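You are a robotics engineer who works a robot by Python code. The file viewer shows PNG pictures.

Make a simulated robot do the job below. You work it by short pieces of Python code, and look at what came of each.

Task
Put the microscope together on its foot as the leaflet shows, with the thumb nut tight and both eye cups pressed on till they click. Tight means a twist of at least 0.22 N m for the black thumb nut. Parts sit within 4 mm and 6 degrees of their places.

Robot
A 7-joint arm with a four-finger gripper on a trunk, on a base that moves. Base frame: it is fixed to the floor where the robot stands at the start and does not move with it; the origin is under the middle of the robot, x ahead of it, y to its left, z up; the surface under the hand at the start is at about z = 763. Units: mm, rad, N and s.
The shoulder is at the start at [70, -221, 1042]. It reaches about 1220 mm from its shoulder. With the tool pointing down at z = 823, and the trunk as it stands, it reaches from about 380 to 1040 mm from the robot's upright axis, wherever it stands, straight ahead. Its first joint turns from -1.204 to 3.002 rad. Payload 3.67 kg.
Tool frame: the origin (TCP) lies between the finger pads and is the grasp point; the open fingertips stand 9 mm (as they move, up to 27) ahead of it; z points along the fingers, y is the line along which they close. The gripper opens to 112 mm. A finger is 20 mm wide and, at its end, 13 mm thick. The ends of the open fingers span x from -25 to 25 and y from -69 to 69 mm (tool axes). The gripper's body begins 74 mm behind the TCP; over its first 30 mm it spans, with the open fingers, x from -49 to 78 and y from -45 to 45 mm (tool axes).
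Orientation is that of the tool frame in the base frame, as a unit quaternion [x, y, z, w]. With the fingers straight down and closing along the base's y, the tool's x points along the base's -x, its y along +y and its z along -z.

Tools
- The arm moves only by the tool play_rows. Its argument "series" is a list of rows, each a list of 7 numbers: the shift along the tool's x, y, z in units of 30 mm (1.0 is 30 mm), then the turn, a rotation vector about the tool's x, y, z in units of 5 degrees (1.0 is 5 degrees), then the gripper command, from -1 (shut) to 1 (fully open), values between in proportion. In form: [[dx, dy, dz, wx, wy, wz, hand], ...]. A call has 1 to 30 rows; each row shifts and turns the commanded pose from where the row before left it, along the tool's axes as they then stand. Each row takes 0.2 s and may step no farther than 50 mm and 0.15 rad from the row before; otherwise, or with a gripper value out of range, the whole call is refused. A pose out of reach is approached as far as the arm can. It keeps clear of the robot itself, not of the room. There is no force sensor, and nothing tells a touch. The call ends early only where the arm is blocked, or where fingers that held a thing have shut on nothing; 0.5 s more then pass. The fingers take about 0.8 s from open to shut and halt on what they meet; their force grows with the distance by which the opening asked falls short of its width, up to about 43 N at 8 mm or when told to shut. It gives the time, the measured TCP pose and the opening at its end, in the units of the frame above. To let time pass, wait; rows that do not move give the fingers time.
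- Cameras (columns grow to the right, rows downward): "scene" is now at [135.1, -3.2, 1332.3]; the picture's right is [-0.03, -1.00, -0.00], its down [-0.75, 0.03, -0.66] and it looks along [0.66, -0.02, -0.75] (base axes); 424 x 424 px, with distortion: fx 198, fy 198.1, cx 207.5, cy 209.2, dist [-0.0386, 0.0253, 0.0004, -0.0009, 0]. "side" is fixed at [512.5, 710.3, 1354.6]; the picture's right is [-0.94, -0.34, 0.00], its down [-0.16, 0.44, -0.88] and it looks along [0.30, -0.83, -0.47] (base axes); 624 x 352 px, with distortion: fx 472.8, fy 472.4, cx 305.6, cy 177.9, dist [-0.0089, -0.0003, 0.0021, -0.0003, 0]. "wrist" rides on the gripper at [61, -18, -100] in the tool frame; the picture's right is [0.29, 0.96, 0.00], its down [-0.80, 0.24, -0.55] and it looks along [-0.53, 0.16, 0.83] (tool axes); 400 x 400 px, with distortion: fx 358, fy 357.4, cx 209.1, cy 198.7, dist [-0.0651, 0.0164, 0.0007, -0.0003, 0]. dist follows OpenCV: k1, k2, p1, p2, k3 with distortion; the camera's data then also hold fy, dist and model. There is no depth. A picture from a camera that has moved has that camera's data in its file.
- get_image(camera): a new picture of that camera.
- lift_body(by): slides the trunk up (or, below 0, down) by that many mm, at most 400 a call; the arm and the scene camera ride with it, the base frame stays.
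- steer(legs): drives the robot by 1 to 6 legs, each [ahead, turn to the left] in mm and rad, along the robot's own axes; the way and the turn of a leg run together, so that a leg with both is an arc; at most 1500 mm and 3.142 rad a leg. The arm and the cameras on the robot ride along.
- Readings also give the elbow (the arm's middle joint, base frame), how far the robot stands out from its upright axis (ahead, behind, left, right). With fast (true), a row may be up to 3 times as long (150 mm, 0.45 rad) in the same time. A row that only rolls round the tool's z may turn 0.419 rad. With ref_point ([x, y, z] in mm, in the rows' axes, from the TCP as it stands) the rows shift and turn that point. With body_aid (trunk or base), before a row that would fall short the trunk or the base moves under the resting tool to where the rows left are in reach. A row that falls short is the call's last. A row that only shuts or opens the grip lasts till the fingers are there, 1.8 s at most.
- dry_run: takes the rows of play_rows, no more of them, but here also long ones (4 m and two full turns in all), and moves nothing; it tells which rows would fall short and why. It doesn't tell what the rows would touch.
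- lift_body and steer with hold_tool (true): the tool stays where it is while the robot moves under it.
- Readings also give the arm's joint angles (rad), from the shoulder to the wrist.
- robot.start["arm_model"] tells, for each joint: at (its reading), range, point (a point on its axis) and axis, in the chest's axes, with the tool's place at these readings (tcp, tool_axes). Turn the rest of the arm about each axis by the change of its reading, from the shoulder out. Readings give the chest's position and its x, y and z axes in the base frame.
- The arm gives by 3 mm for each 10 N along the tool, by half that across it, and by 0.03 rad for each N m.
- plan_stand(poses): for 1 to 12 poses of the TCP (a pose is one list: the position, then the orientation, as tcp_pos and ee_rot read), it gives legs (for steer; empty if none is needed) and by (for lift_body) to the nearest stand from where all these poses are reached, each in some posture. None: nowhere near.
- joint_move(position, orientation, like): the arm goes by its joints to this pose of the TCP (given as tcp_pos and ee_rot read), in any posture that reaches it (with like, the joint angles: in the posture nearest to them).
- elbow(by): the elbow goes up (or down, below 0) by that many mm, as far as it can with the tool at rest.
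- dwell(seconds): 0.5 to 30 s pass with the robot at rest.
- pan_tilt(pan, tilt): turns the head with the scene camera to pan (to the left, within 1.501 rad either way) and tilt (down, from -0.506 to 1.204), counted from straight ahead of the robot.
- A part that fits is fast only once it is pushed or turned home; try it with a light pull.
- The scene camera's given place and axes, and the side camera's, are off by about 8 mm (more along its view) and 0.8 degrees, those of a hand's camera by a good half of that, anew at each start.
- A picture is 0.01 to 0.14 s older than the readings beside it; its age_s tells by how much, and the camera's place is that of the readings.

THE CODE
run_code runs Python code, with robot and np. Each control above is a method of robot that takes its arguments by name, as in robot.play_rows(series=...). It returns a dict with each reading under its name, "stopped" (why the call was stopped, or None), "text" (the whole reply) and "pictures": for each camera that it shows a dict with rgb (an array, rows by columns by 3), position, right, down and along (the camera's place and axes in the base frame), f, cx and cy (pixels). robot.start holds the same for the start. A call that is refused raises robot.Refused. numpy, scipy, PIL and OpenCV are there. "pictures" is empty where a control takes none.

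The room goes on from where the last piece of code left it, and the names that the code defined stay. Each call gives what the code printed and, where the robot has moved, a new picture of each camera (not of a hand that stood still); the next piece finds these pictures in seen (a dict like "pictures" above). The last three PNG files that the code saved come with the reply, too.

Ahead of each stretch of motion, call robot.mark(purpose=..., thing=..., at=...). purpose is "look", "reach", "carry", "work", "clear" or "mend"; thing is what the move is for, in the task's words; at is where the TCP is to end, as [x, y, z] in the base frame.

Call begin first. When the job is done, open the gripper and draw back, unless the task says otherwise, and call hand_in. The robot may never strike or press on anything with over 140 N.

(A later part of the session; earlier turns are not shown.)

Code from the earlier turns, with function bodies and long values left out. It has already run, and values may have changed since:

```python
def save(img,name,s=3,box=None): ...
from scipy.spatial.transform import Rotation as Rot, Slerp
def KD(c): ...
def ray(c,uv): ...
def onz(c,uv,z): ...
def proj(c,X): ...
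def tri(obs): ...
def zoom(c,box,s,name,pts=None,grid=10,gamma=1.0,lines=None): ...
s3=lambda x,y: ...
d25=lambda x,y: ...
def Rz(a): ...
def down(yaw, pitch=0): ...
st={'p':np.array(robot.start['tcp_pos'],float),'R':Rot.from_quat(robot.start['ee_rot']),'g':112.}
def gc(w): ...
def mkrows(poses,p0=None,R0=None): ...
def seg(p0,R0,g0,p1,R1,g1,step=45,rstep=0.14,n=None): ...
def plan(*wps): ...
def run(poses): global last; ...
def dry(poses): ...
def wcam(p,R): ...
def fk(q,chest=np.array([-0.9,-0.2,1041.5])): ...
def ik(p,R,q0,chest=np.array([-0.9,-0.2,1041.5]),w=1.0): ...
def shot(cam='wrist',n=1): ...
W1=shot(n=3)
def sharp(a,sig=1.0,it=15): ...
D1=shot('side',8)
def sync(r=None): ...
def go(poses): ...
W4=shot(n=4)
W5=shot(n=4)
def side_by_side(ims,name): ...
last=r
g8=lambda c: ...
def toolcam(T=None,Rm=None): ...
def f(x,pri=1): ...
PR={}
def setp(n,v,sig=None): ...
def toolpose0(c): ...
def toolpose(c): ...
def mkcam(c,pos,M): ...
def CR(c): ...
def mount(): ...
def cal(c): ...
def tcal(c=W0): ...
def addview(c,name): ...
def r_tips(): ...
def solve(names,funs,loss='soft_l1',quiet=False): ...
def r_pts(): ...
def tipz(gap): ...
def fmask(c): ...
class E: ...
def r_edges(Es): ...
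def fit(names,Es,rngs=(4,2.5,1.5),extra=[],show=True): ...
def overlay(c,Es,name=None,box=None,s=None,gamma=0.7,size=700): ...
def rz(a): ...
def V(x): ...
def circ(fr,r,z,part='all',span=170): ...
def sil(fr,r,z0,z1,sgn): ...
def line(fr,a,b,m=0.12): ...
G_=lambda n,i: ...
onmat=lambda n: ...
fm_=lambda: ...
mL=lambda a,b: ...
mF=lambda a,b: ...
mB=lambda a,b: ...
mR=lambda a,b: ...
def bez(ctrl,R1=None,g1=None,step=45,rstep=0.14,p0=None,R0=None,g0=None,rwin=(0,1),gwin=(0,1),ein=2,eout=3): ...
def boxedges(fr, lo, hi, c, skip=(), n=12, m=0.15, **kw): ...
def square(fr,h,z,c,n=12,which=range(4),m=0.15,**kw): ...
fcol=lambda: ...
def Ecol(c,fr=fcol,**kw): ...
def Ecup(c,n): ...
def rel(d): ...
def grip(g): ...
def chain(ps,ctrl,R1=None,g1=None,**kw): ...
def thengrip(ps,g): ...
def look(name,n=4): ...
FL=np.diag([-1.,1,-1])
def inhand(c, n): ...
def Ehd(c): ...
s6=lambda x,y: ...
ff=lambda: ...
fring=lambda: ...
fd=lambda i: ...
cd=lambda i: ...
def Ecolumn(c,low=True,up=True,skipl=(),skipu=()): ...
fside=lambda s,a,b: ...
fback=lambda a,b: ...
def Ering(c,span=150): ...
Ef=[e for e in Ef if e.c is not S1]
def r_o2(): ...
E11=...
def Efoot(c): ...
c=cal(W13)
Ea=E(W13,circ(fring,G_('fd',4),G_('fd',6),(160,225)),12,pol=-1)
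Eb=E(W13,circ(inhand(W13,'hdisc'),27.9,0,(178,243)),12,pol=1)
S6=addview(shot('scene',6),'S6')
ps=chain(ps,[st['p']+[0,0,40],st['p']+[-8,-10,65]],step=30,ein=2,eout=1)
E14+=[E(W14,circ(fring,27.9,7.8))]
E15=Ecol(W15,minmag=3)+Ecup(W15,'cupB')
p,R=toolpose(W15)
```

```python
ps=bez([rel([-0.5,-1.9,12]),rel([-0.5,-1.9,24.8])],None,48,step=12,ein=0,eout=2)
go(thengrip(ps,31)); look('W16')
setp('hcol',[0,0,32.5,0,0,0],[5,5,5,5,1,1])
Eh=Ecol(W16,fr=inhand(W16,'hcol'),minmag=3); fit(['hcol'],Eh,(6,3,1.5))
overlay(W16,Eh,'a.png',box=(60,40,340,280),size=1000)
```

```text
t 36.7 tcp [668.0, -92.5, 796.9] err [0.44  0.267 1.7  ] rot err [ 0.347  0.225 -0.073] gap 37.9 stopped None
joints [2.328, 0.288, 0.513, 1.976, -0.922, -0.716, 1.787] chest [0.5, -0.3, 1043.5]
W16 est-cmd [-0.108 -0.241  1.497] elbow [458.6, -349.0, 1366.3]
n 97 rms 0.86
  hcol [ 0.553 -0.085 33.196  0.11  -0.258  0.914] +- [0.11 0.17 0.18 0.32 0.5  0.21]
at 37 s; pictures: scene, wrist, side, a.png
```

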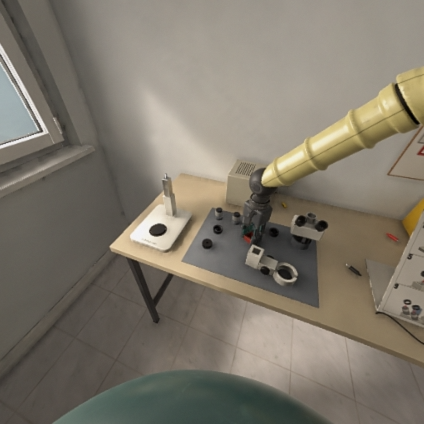

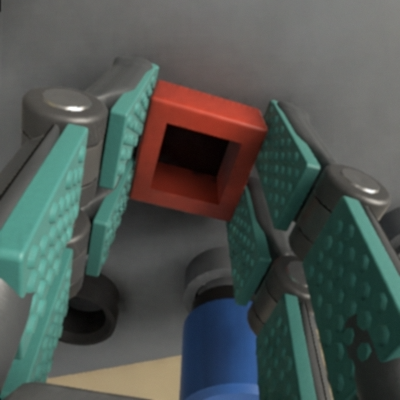

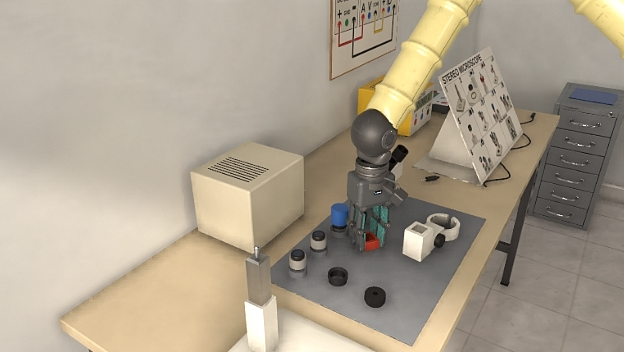

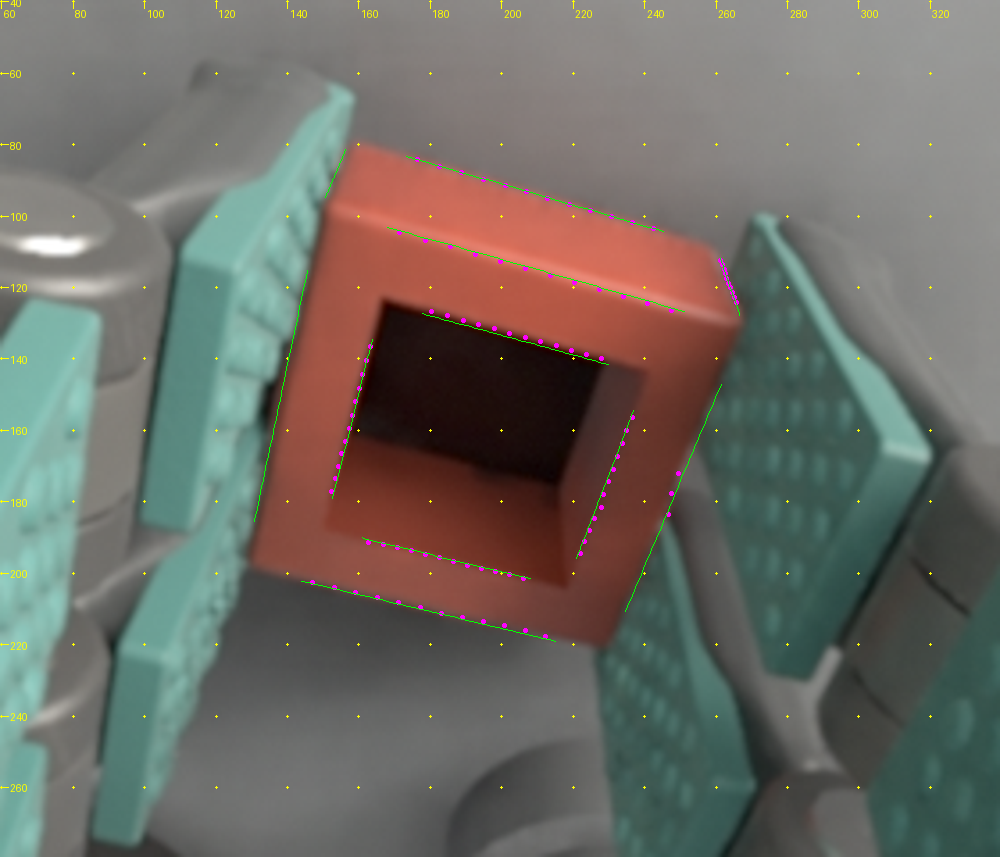

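```python
robot.mark(purpose="carry", thing="red collar onto the column", at=[754.4,238.8,906.5])
go(bez([(666,-92,980),(735,150,1090),(754.4,238.8,1030)],down(-13.25),None,step=45,rwin=(0.15,0.95))); look('W17'); D8=addview(shot('side',4),'D8')
Eh=Ecol(W17,fr=inhand(W17,'hcol'),minmag=3); fit(['hcol'],Eh,(3,1.5))
E17=Ecolumn(W17)+[E(W17,fback(-70,70))]
overlay(W17,E17+Eh,'a.png',box=(100,0,320,240),size=1200)
Es=Ecol(D8,fr=inhand(W17,'hcol'))+Ecolumn(D8)
overlay(D8,Es,'b.png',size=900)
```

```text
t 39.9 tcp [756.4, 238.1, 1029.5] err [ 2.  -0.7 -0.5] rot err [-0.013 -0.114 -0.076] gap 37.9 stopped None
joints [2.257, -0.091, 0.97, 1.258, -0.682, -1.3, 1.23] chest [0.7, 0.2, 1043.2]
W17 est-cmd [ 2.191 -0.826 -1.581] elbow [482.7, -144.7, 1352.2]
n 94 rms 1.28
  hcol [ 0.591 -0.014 32.299  0.272 -1.163 -1.695] +- [0.11 0.22 0.21 0.31 0.68 0.2 ]
at 40 s; pictures: scene, wrist, side, a.png, b.png
```

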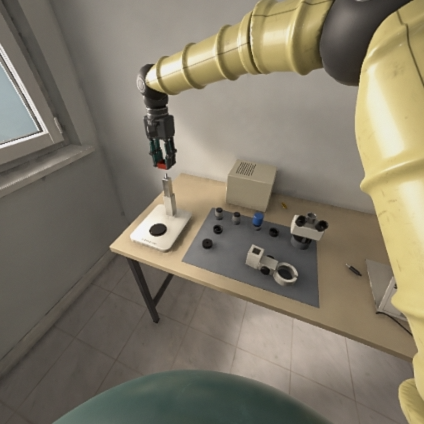

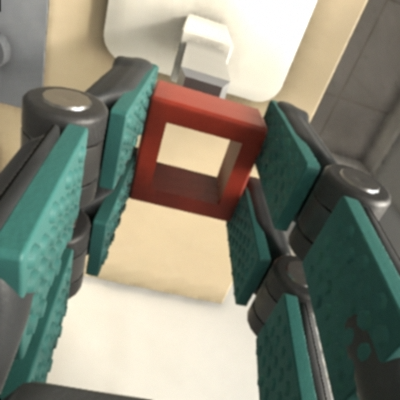

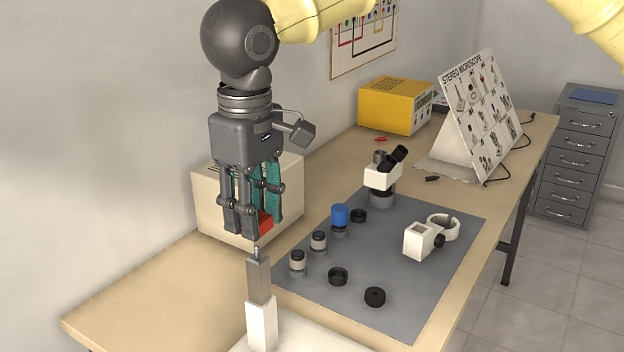

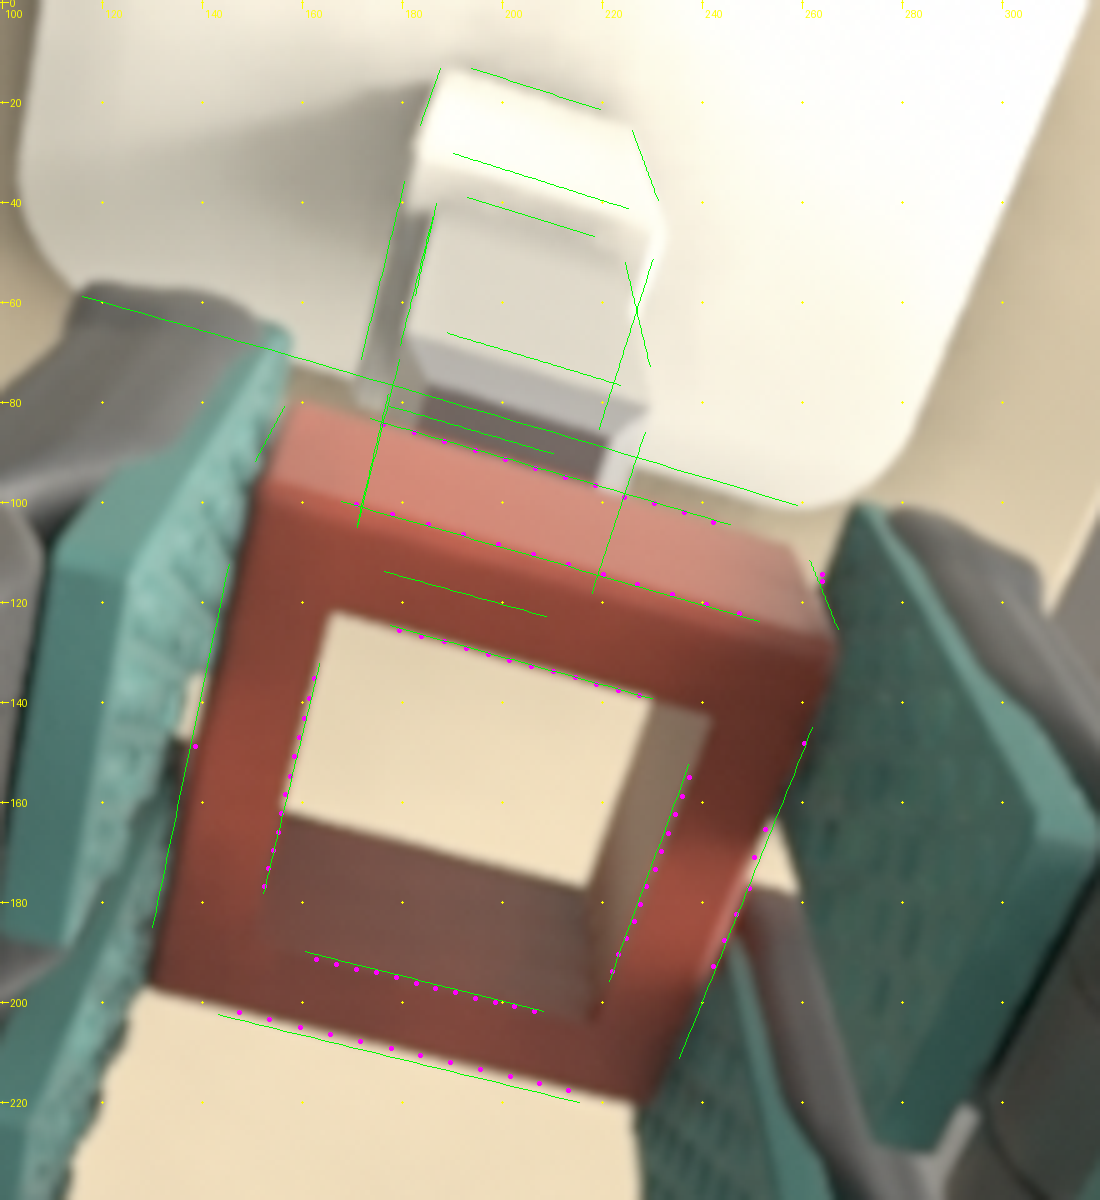

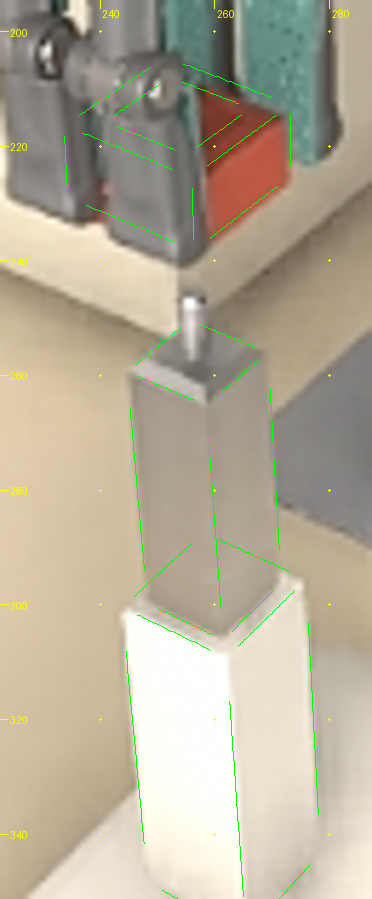

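```python
setp('ct',[9,950],[1,3])
def Etop(c,fr=None):
    h=G_('cd',2);z=G_('cd',3);h2=G_('ct',0);z2=G_('ct',1)
    return [E(c,line(ff,lambda:(-h(),-h(),z()),lambda:(-h(),h(),z())),12),E(c,line(ff,lambda:(-h2(),-h2(),z2()),lambda:(-h2(),h2(),z2())),12)]+[E(c,line(ff,(lambda s=s:(-h2(),s*h2(),z2())),(lambda s=s:(-h2()+4,s*h2(),z2())),0.3),4) for s in (-1,1)]+[E(c,line(ff,(lambda s=s:(-h(),s*h(),cd(1))),(lambda s=s:(-h(),s*h(),z())),0.2),10) for s in (-1,1)]
E17=Etop(W17)+[E(W17,fside(-1,-10,15)),E(W17,fside(1,-55,15)),E(W17,fback(30,50),8),E(W17,mL(210,270))]
fit(['v_W17','ct'],E17,(3,1.5))
setp('hcol',[0.5,0,33,0,0,0],[5,0.3,5,0.5,.3,.5]); setp('colh',[12.3,20],[1,0.5])
def Ehcol(c):
    fr=inhand(c,'hcol')
    return square(fr,G_('colh',0),G_('colh',1),c)+square(fr,G_('colh',0),0,c,which=[0])+[E(c,line(fr,lambda:(0,PR['colh'][0],0),lambda:(11,PR['colh'][0],0)),8)]+square(fr,18.8,0.2,c,which=[2])+square(fr,18.7,lambda:PR['colh'][1]-.3,c,which=[0])
Eh=Ehcol(W17); fit(['hcol','colh'],Eh,(3,1.5))
fit(['v_W17','ct','foot','cd','v_W10','v_W11'],E17+Ef+E11,(1.5,))
def show_delta(fr,tgt):
    o,M=fr(); t,N=tgt() if callable(tgt) else tgt
    print('part',o,'target',t,'delta',t-o,'rot (deg, base)',np.degrees(Rot.from_matrix(N@M.T).as_rotvec())); return t-o
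show_delta(inhand(W17,'hcol'),(ff()[0]+[0,0,PR['ct'][1]],ff()[1]))
overlay(W17,E17+Eh,'a.png',box=(20,0,340,240),size=1200)
```

```text
n 125 rms 0.77
  v_W17 [-0.705  0.799 -0.189 -0.248  0.164  0.136] +- [0.15 0.11 0.27 0.03 0.06 0.1 ]
  ct [  8.928 949.   ] +- [0.08 0.47]
n 92 rms 0.34
  hcol [-0.549 -0.05  35.105 -0.141  0.184 -0.129] +- [0.21 0.08 0.52 0.22 0.2  0.26]
  colh [12.448 19.659] +- [0.05 0.26]
n 742 rms 0.69
  v_W17 [-0.738  0.475 -0.251 -0.241  0.131  0.155] +- [0.19 0.16 0.27 0.03 0.06 0.1 ]
  ct [  8.94  948.759] +- [0.09 0.53]
  foot [754.508 238.456 -13.332] +- [0.09 0.11 0.09]
  cd [ 16.66  873.104  12.117 945.934   3.    965.   ] +- [ 0.03  0.08  0.06  0.18 10.   10.  ]
  v_W10 [-0.615 -0.141 -1.325 -0.128  0.086 -0.002] +- [0.13 0.2  0.08 0.07 0.05 0.09]
  v_W11 [-0.352 -0.536  0.431 -0.149  0.132 -0.04 ] +- [0.1  0.18 0.25 0.08 0.08 0.09]
part [756.318 238.135 993.064] target [754.508 238.456 948.759] delta [ -1.81    0.32  -44.305] rot (deg, base) [ 0.436 -0.013 -0.036]
at 40 s; pictures: a.png
```

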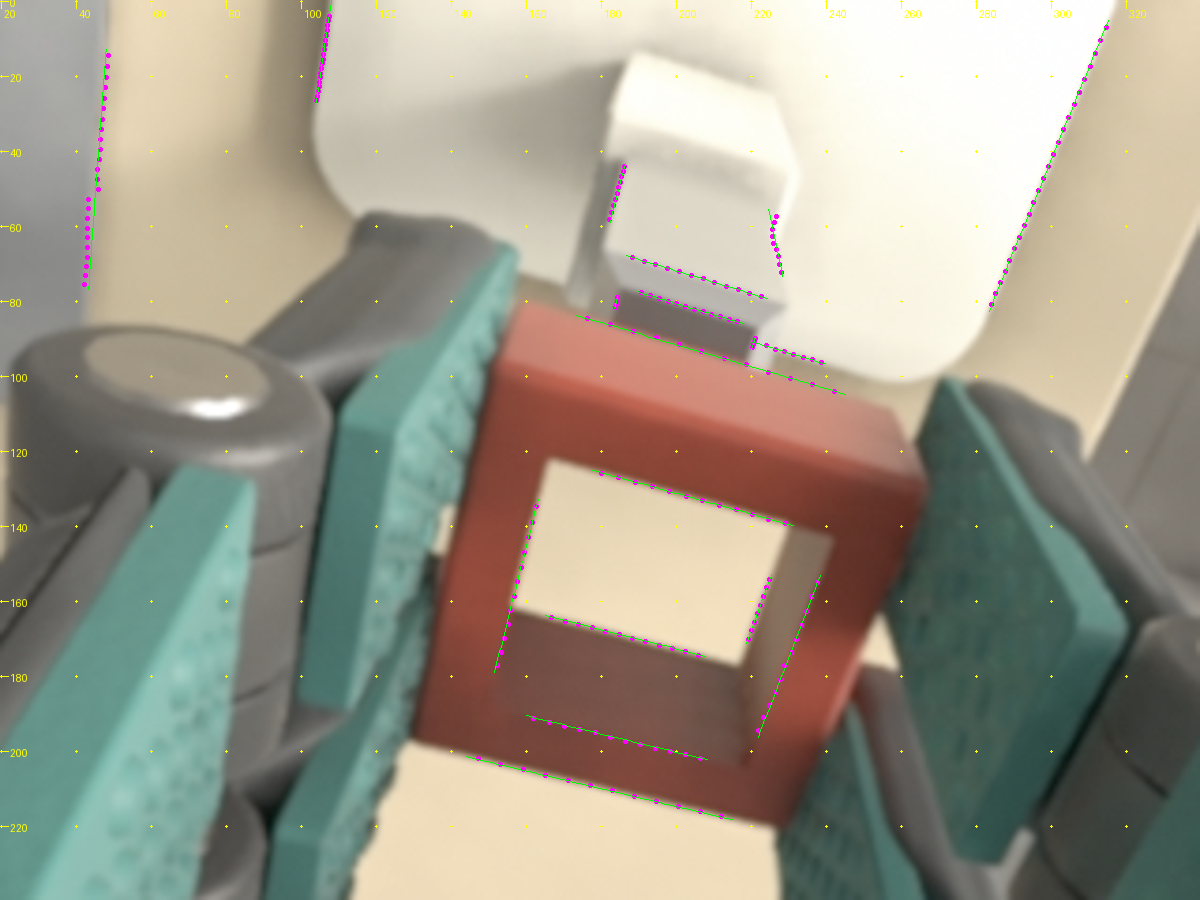

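```python
go(bez([st['p']+[-0.6,0.6,-40]],Rot.from_rotvec(np.radians([0.3,0,0]))*st['R'],step=18,ein=1,eout=2)); look('W18')
c=W18;h=G_('cd',2);z=G_('cd',3);h2=G_('ct',0);z2=G_('ct',1)
E18=[E(c,fside(-1,-10,15)),E(c,fside(1,-55,15)),E(c,mL(210,260)),E(c,line(ff,lambda:(-h(),-h(),cd(1)),lambda:(-h(),-h(),915)),10),E(c,line(ff,lambda:(-h(),h(),cd(1)),lambda:(-h(),h(),915)),10),E(c,line(ff,lambda:(-cd(0),-cd(0),cd(1)),lambda:(-cd(0),cd(0),cd(1))),10),E(c,line(ff,lambda:(h2(),-h2(),z2()),lambda:(h2(),h2(),z2())),12),E(c,line(ff,lambda:(h(),-h(),z()),lambda:(h(),h(),z())),12)]+[E(c,line(ff,(lambda s=s:(0,s*h2(),z2())),(lambda s=s:(h2(),s*h2(),z2()))),8) for s in (-1,1)]
fit(['v_W18'],E18,(4,2,1.5))
show_delta(inhand(W18,'hcol'),(ff()[0]+[0,0,PR['ct'][1]],ff()[1]))
overlay(W18,E18,'a.png',box=(20,0,340,240),size=1200)
```

```text
t 41.2 tcp [755.5, 239.4, 991.6] err [1.7 0.  1.6] rot err [ 0.055  0.074 -0.076] gap 37.9 stopped None
joints [2.225, -0.091, 0.956, 1.295, -0.703, -1.241, 1.25] chest [0.5, 0.5, 1041.4]
W18 est-cmd [ 1.262 -0.127  0.282] elbow [490.1, -145.7, 1336.4]
n 129 rms 0.93
  v_W18 [-0.277  0.089 -0.475 -0.066  0.232  0.077] +- [0.16 0.07 0.2  0.03 0.09 0.09]
part [755.131 239.392 954.699] target [754.508 238.456 948.759] delta [-0.624 -0.937 -5.94 ] rot (deg, base) [-0.126 -0.206  0.02 ]
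at 41 s; pictures: scene, wrist, side, a.png
```

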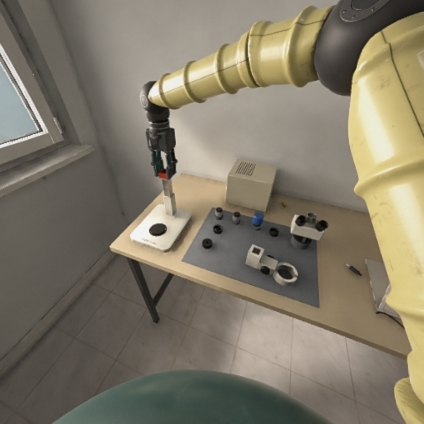

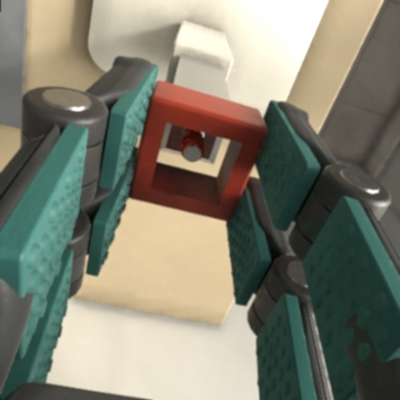

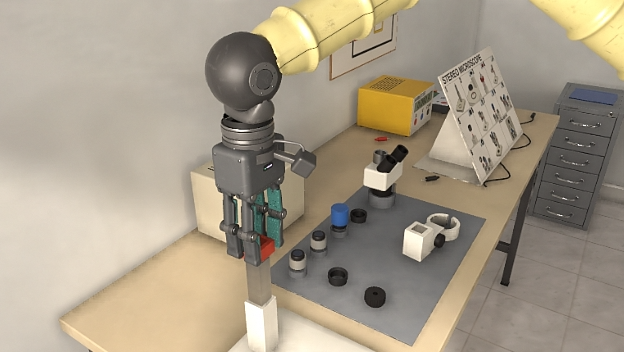

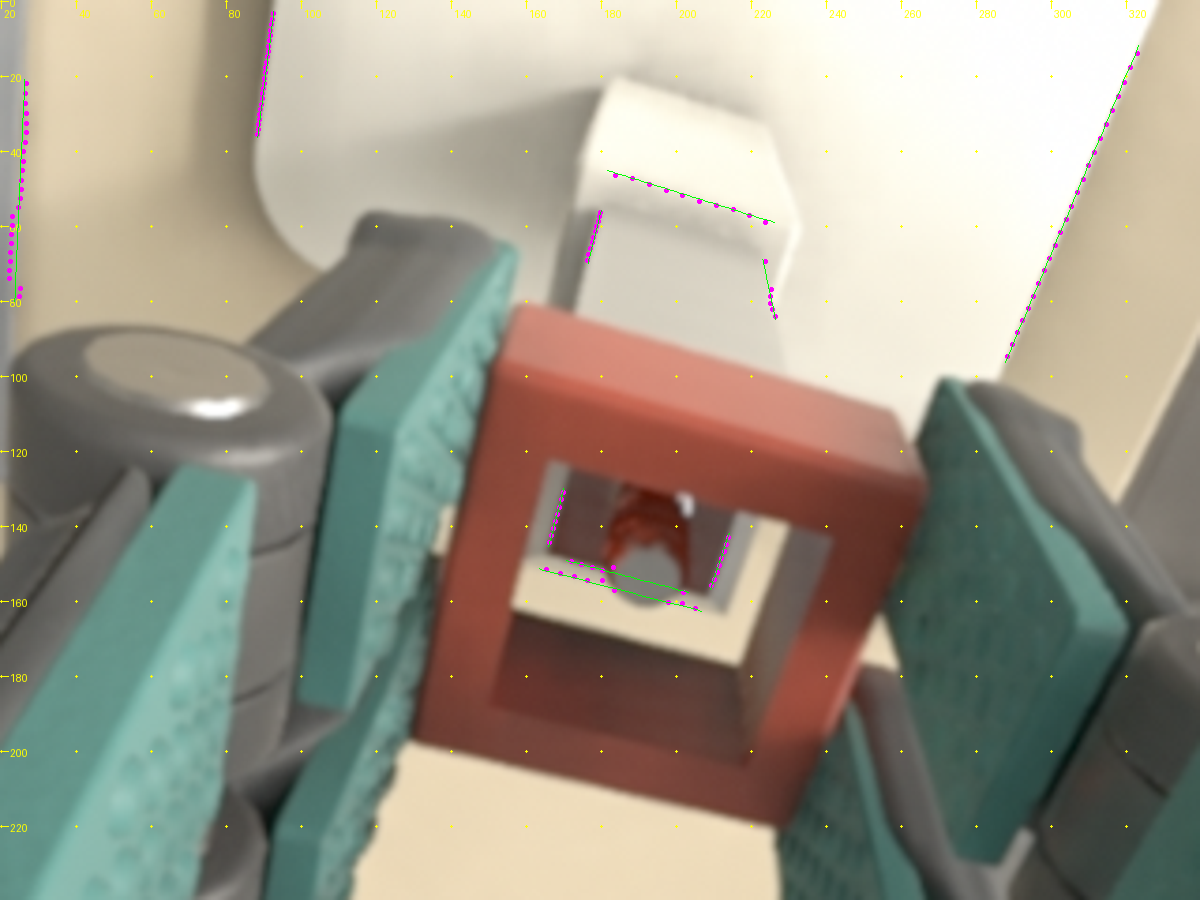

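```python
go(bez([st['p']+[-0.6,-0.9,-2],st['p']+[-0.6,-0.9,-4],st['p']+[-0.6,-0.9,-22]],step=6,ein=1,eout=0))
print(np.array(last['tcp_pos'])-st['p'])
if last['tcp_pos'][2]-st['p'][2]<4:
    go(bez([st['p']+[0,0,-59]],step=14,ein=1,eout=2))
look('W19'); D9=addview(shot('side',4),'D9')
c=W19
E19=[E(c,fside(-1,-10,15)),E(c,fside(1,-55,15))]+square(ff,h2,z2,c)+square(ff,h,z,c,which=[2])+Ecolumn(c,up=False,skipl=('z+',))
show_delta(inhand(W19,'hcol'),(ff()[0]+[0,0,cd(1)],ff()[1]))
overlay(W19,E19+Ehcol(W19),'a.png',box=(0,0,400,400),size=1200)
overlay(D9,Ecolumn(D9,up=False),'b.png',box=(220,250,300,330),size=800)
```

```text
t 42.6 tcp [754.0, 238.9, 968.5] err [0.8 0.4 0.5] rot err [ 0.055  0.074 -0.076] gap 37.9 stopped None
joints [2.206, -0.089, 0.949, 1.314, -0.723, -1.211, 1.264] chest [0.8, 0.5, 1041.9]
[0.8 0.4 0.5]
t 44.0 tcp [754.4, 239.5, 908.7] err [ 1.2  1.  -0.3] rot err [ 0.042 -0.039 -0.076] gap 37.9 stopped None
joints [2.157, -0.103, 0.911, 1.346, -0.756, -1.131, 1.286] chest [1.2, -0.4, 1042.3]
W19 est-cmd [ 1.245  0.413 -0.517] elbow [511.2, -139.0, 1309.3]
part [754.991 238.981 873.378] target [754.508 238.456 873.104] delta [-0.483 -0.526 -0.274] rot (deg, base) [-0.19   0.119  0.201]
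at 44 s; pictures: scene, wrist, side, a.png, b.png
```

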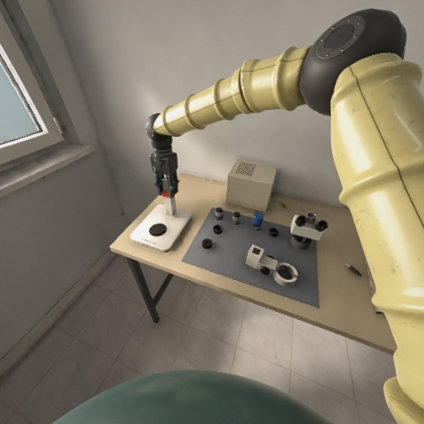

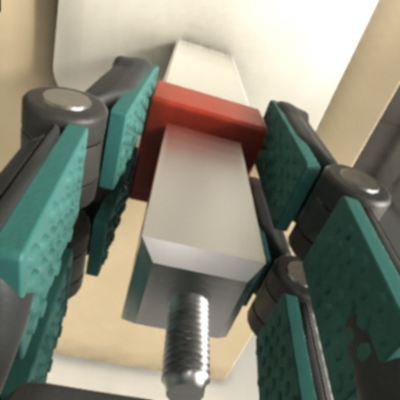

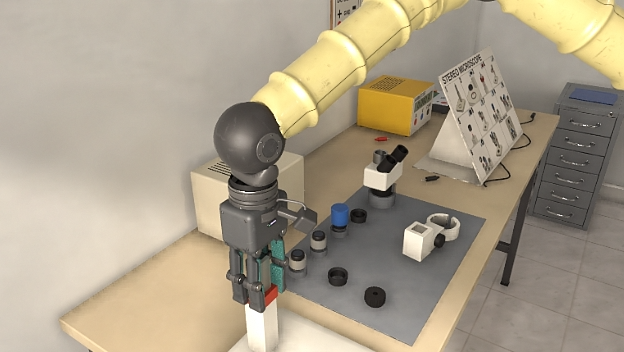

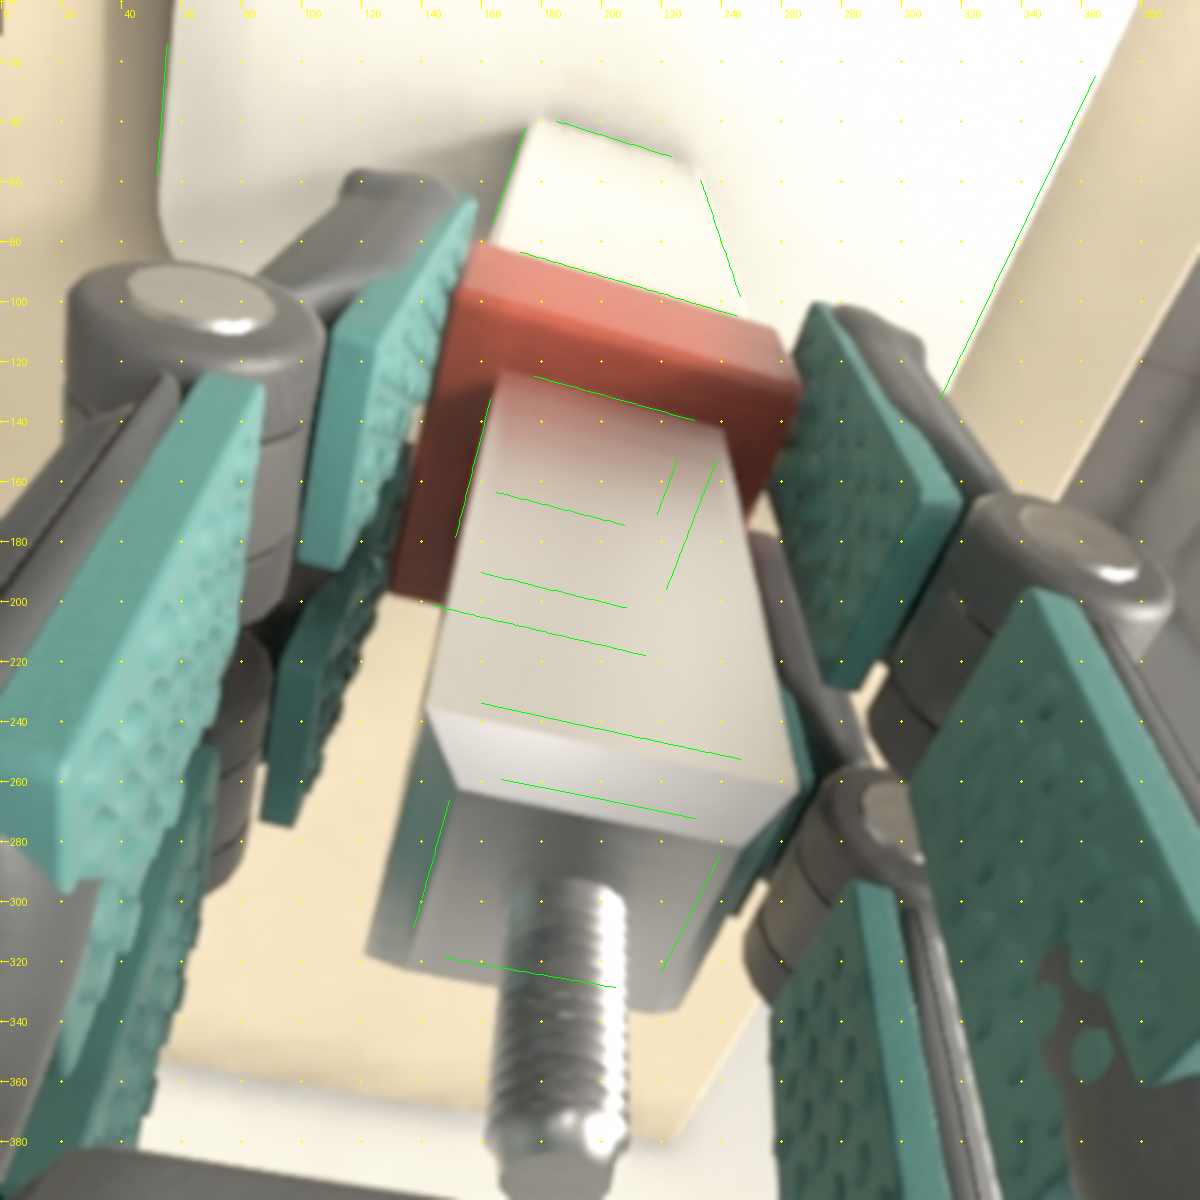

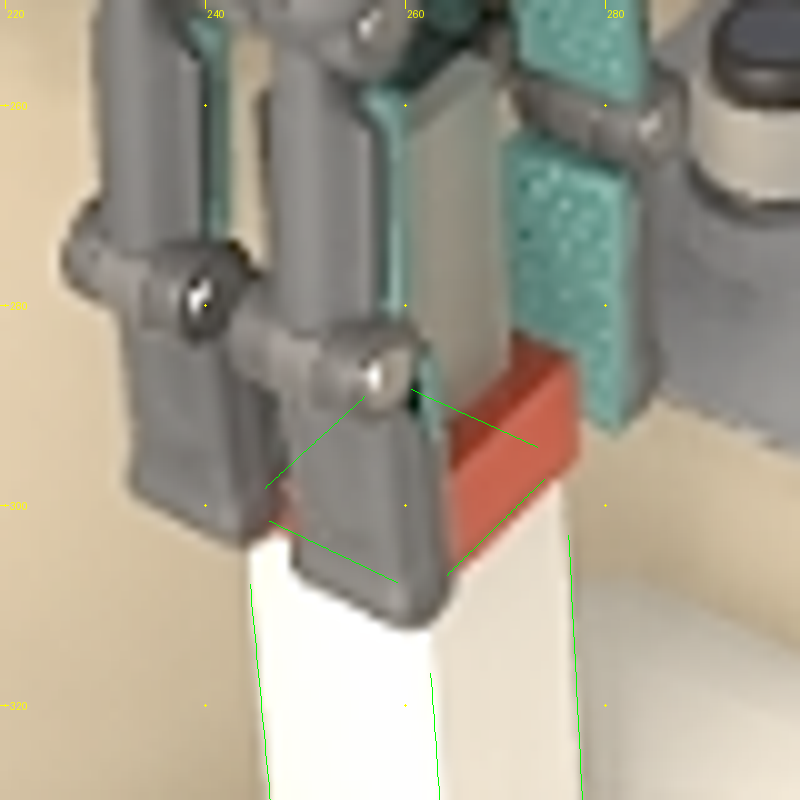

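```python
c=W19
E19=[E(c,fside(-1,-10,15)),E(c,fside(1,-55,15))]+square(ff,h2,z2,c,which=[1,2,3])+square(ff,h,z,c,which=[2,3])+[E(c,line(ff,(lambda s=s:(-h(),s*h(),900)),(lambda s=s:(-h(),s*h(),z()))),10) for s in (-1,1)]+Ecolumn(c,up=False,skipl=('z+',))
PR['ct'][1]+=1;PR['cd'][3]+=1
fit(['v_W19'],E19,(8,4,2),show=False)
fit(['v_W19','v_W18','v_W17','ct','cd','foot','v_W10','v_W11'],E19+E18+E17+Ef+E11,(3,1.5))
Es=[E(W18,circ(ff,G_('cd',4),G_('cd',5),'far',150),12)]
print(tri([(cal(W18),(191.7,152.5)),(cal(W19),(184.5,392.5)),(cal(D1),(256.3,247.3))]), tri([(cal(W18),(191.7,152.5)),(cal(W19),(184.5,392.5))]))
print('stud dia',np.linalg.norm(onz(cal(W19),(161,380),966)-onz(cal(W19),(210,380),966)))
# carrier: frame at the square hole's centre, x toward the ring
ci=np.array([PR['p_'+k] for k in ('ciL','ciB','ciR','ciT')]); print(ci, ci.mean(0))
setp('car',[*ci.mean(0)[:2],-114]); fcar=lambda:(np.array([PR['car'][0],PR['car'][1],PR['matz'][0]]),rz(PR['car'][2]))
loc=lambda X:fcar()[1].T@(X-fcar()[0])
c4,c1,cD=cal(W4),cal(W1),cal(D1)
print('arm corner',loc(tri([(c4,(242,104)),(c1,(314.5,31))])[0]),loc(tri([(c4,(280,73.3)),(cD,(443.7,227.7))])[0]))
print('slot',loc(tri([(c4,(205.3,12)),(cD,(453,216))])[0]),loc(tri([(c4,(198,15.5)),(cD,(447.5,213.5))])[0]))
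print('block',loc(PR['p_coB']))
zoom(W4,(170,0,350,200),7,'a.png',gamma=0.7)
```

```text
n 1034 rms 0.72
  v_W19 [-0.514 -0.376 -0.934 -0.146  0.027 -0.071] +- [0.13 0.1  0.13 0.02 0.05 0.09]
  v_W18 [-0.226  0.035 -0.247 -0.049  0.288  0.125] +- [0.18 0.12 0.21 0.03 0.09 0.1 ]
  v_W17 [-0.828  0.474 -0.107 -0.251  0.119  0.137] +- [0.16 0.15 0.27 0.03 0.06 0.1 ]
  ct [  9.064 949.194] +- [0.03 0.14]
  cd [ 16.719 873.143  12.167 946.121   3.    965.   ] +- [ 0.03  0.08  0.03  0.14 10.   10.  ]
  foot [754.476 238.422 -13.372] +- [0.08 0.09 0.07]
  v_W10 [-0.645 -0.122 -1.319 -0.117  0.082 -0.026] +- [0.13 0.19 0.08 0.07 0.05 0.08]
  v_W11 [-0.375 -0.507  0.417 -0.143  0.126 -0.065] +- [0.1  0.17 0.25 0.08 0.08 0.08]
(array([754.734, 238.683, 965.412]), [0.4, 1.4, 1.5]) (array([753.831, 238.371, 967.37 ]), [0.0, 0.0])
stud dia 7.722447126899166
[[ 572.134 -113.394  822.193]
 [ 581.754  -91.452  821.433]
 [ 560.412  -81.651  820.945]
 [ 550.766 -103.749  821.41 ]] [566.266 -97.561 821.495]
arm corner [70.876 20.371 31.784] [ 71.752 -17.696  33.892]
slot [139.51   -3.55   24.979] [140.135   5.912  25.044]
block [-21.158  20.349  59.685]
at 44 s; pictures: a.png
```

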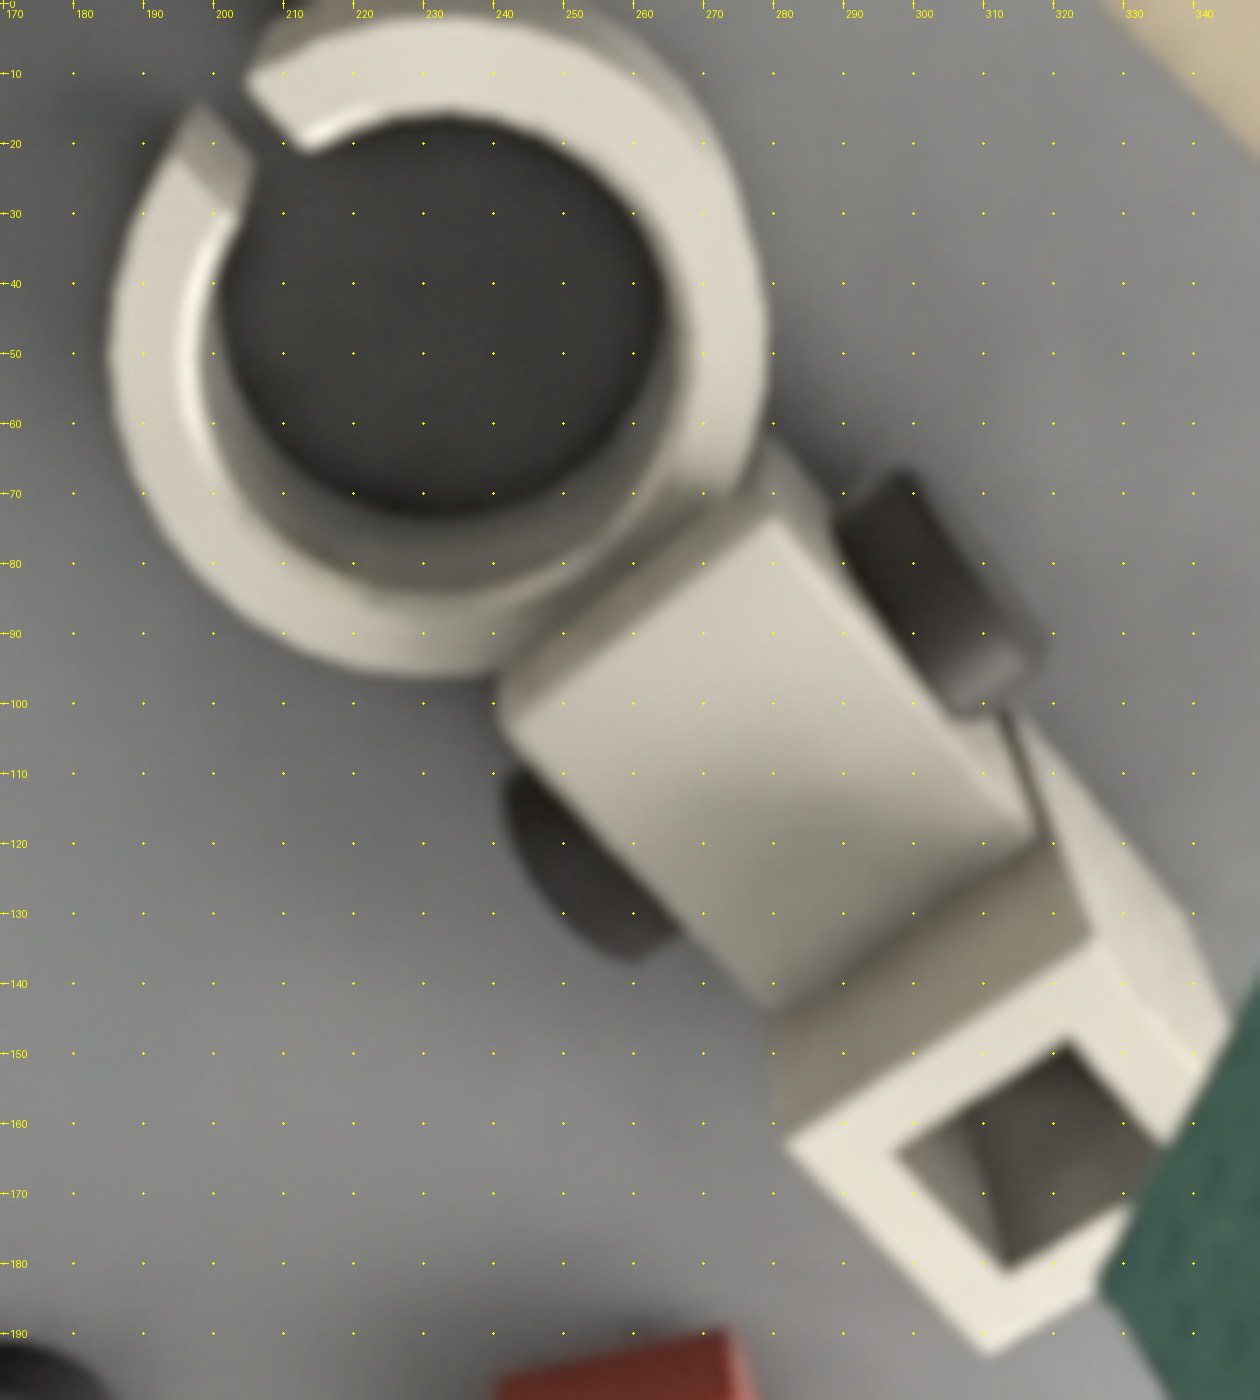

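```python
PR['cd'][4:]=[3.9,967.4]
setp('card',[20.6,60,12.4,71.3,19,33,105,36,26.5,25],[1,1,.5,2,1,2,1,2,2,2])
ca=lambda i:PR['card'][i]
def Ecar(c,fr=fcar,sleeve=(),arm=True,ring=True,hole=True):
    out=boxedges(fr,lambda:(-ca(0),-ca(0),0),lambda:(ca(0),ca(0),ca(1)),c,skip=('x+z-','x+y')+tuple(sleeve),minmag=3)
    if hole: out+=square(fr,G_('card',2),G_('card',1),c)
    if arm: out+=boxedges(fr,lambda:(ca(0)+6,-ca(4),0),lambda:(ca(3),ca(4),ca(5)),c,skip=('x-','z-','x+y'),minmag=3)
    fr2=lambda:(fr()[0]+fr()[1]@np.array([ca(6),0,0]),fr()[1])
    if ring: out+=[E(c,circ(fr2,G_('card',7),G_('card',9),'far',110),minmag=3),E(c,circ(fr2,G_('card',8),lambda:ca(9)-1,'near',110),minmag=3)]
    return out
PR['car'][2]=-113.3
Eca=Ecar(W4)+Ecar(W1)+Ecar(D1,arm=False,ring=False)+Ecar(W5,arm=False,ring=False,hole=False)
fit(['car','card'],Eca,(3,1.5))
robot.mark(purpose="clear", thing="red collar", at=[700,250,985])
ps=chain(grip(56),[st['p']+[-10,2,45],st['p']+[-55,10,78]],step=30,ein=2,eout=0)
go(ps); look('W20'); D10=addview(shot('side',4),'D10')
robot.mark(purpose="reach", thing="white carrier arm", at=[*PR['car'][:2],820])
go(bez([(620,255,1030),(566,-97,960),(*PR['car'][:2],865)],down(PR['car'][2]+180),58)); look('W21')
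E21=Ecar(W21,ring=False); fit(['v_W21'],E21,(6,3,1.5))
p,R=toolpose(W21); print('carrier in tool',R.inv().apply(fcar()[0]-p), np.degrees(Rot.from_matrix(R.inv().as_matrix()@fcar()[1]@rz(180)@FL).as_rotvec()))
overlay(W21,E21,'a.png',box=(0,0,400,400),size=1000)
side_by_side([overlay(c,Eca,size=500) for c in (W4,W1,D1)],'b.png')
```

```text
n 488 rms 0.6
  car [ 566.22   -97.424 -113.693] +- [0.06 0.06 0.13]
  card [ 20.772  59.601  11.845  72.463  19.313  35.537 104.994  36.574  25.354  23.176] +- [0.05 0.12 0.06 0.27 0.09 0.7  0.29 0.48 0.33 1.29]
t 45.9 tcp [696.6, 247.1, 989.1] err [-1.6 -1.4  2.1] rot err [ 0.142 -0.167  0.037] gap 56.1 stopped None
joints [2.293, -0.08, 0.97, 1.445, -0.693, -1.171, 1.339] chest [0.8, -0.2, 1042.4]
W20 est-cmd [-1.926 -0.792  1.372] elbow [470.9, -150.6, 1365.7]
t 48.9 tcp [565.9, -96.5, 865.0] err [-0.32   0.924  0.   ] rot err [ 0.221 -0.129  0.024] gap 56.1 stopped None
joints [2.239, 0.641, 0.909, 2.215, -1.246, -1.1, 0.161] chest [0.6, -0.4, 1042.2]
W21 est-cmd [ 0.094  0.92  -0.333] elbow [423.3, -507.8, 1292.1]
n 104 rms 1.23
  v_W21 [-0.177  0.105  1.077  0.063  0.134 -0.303] +- [0.1  0.13 0.23 0.12 0.11 0.1 ]
carrier in tool [  1.273  -0.881 104.038] [ 0.214  0.203 -0.194]
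at 49 s; pictures: scene, wrist, side, a.png, b.png
```

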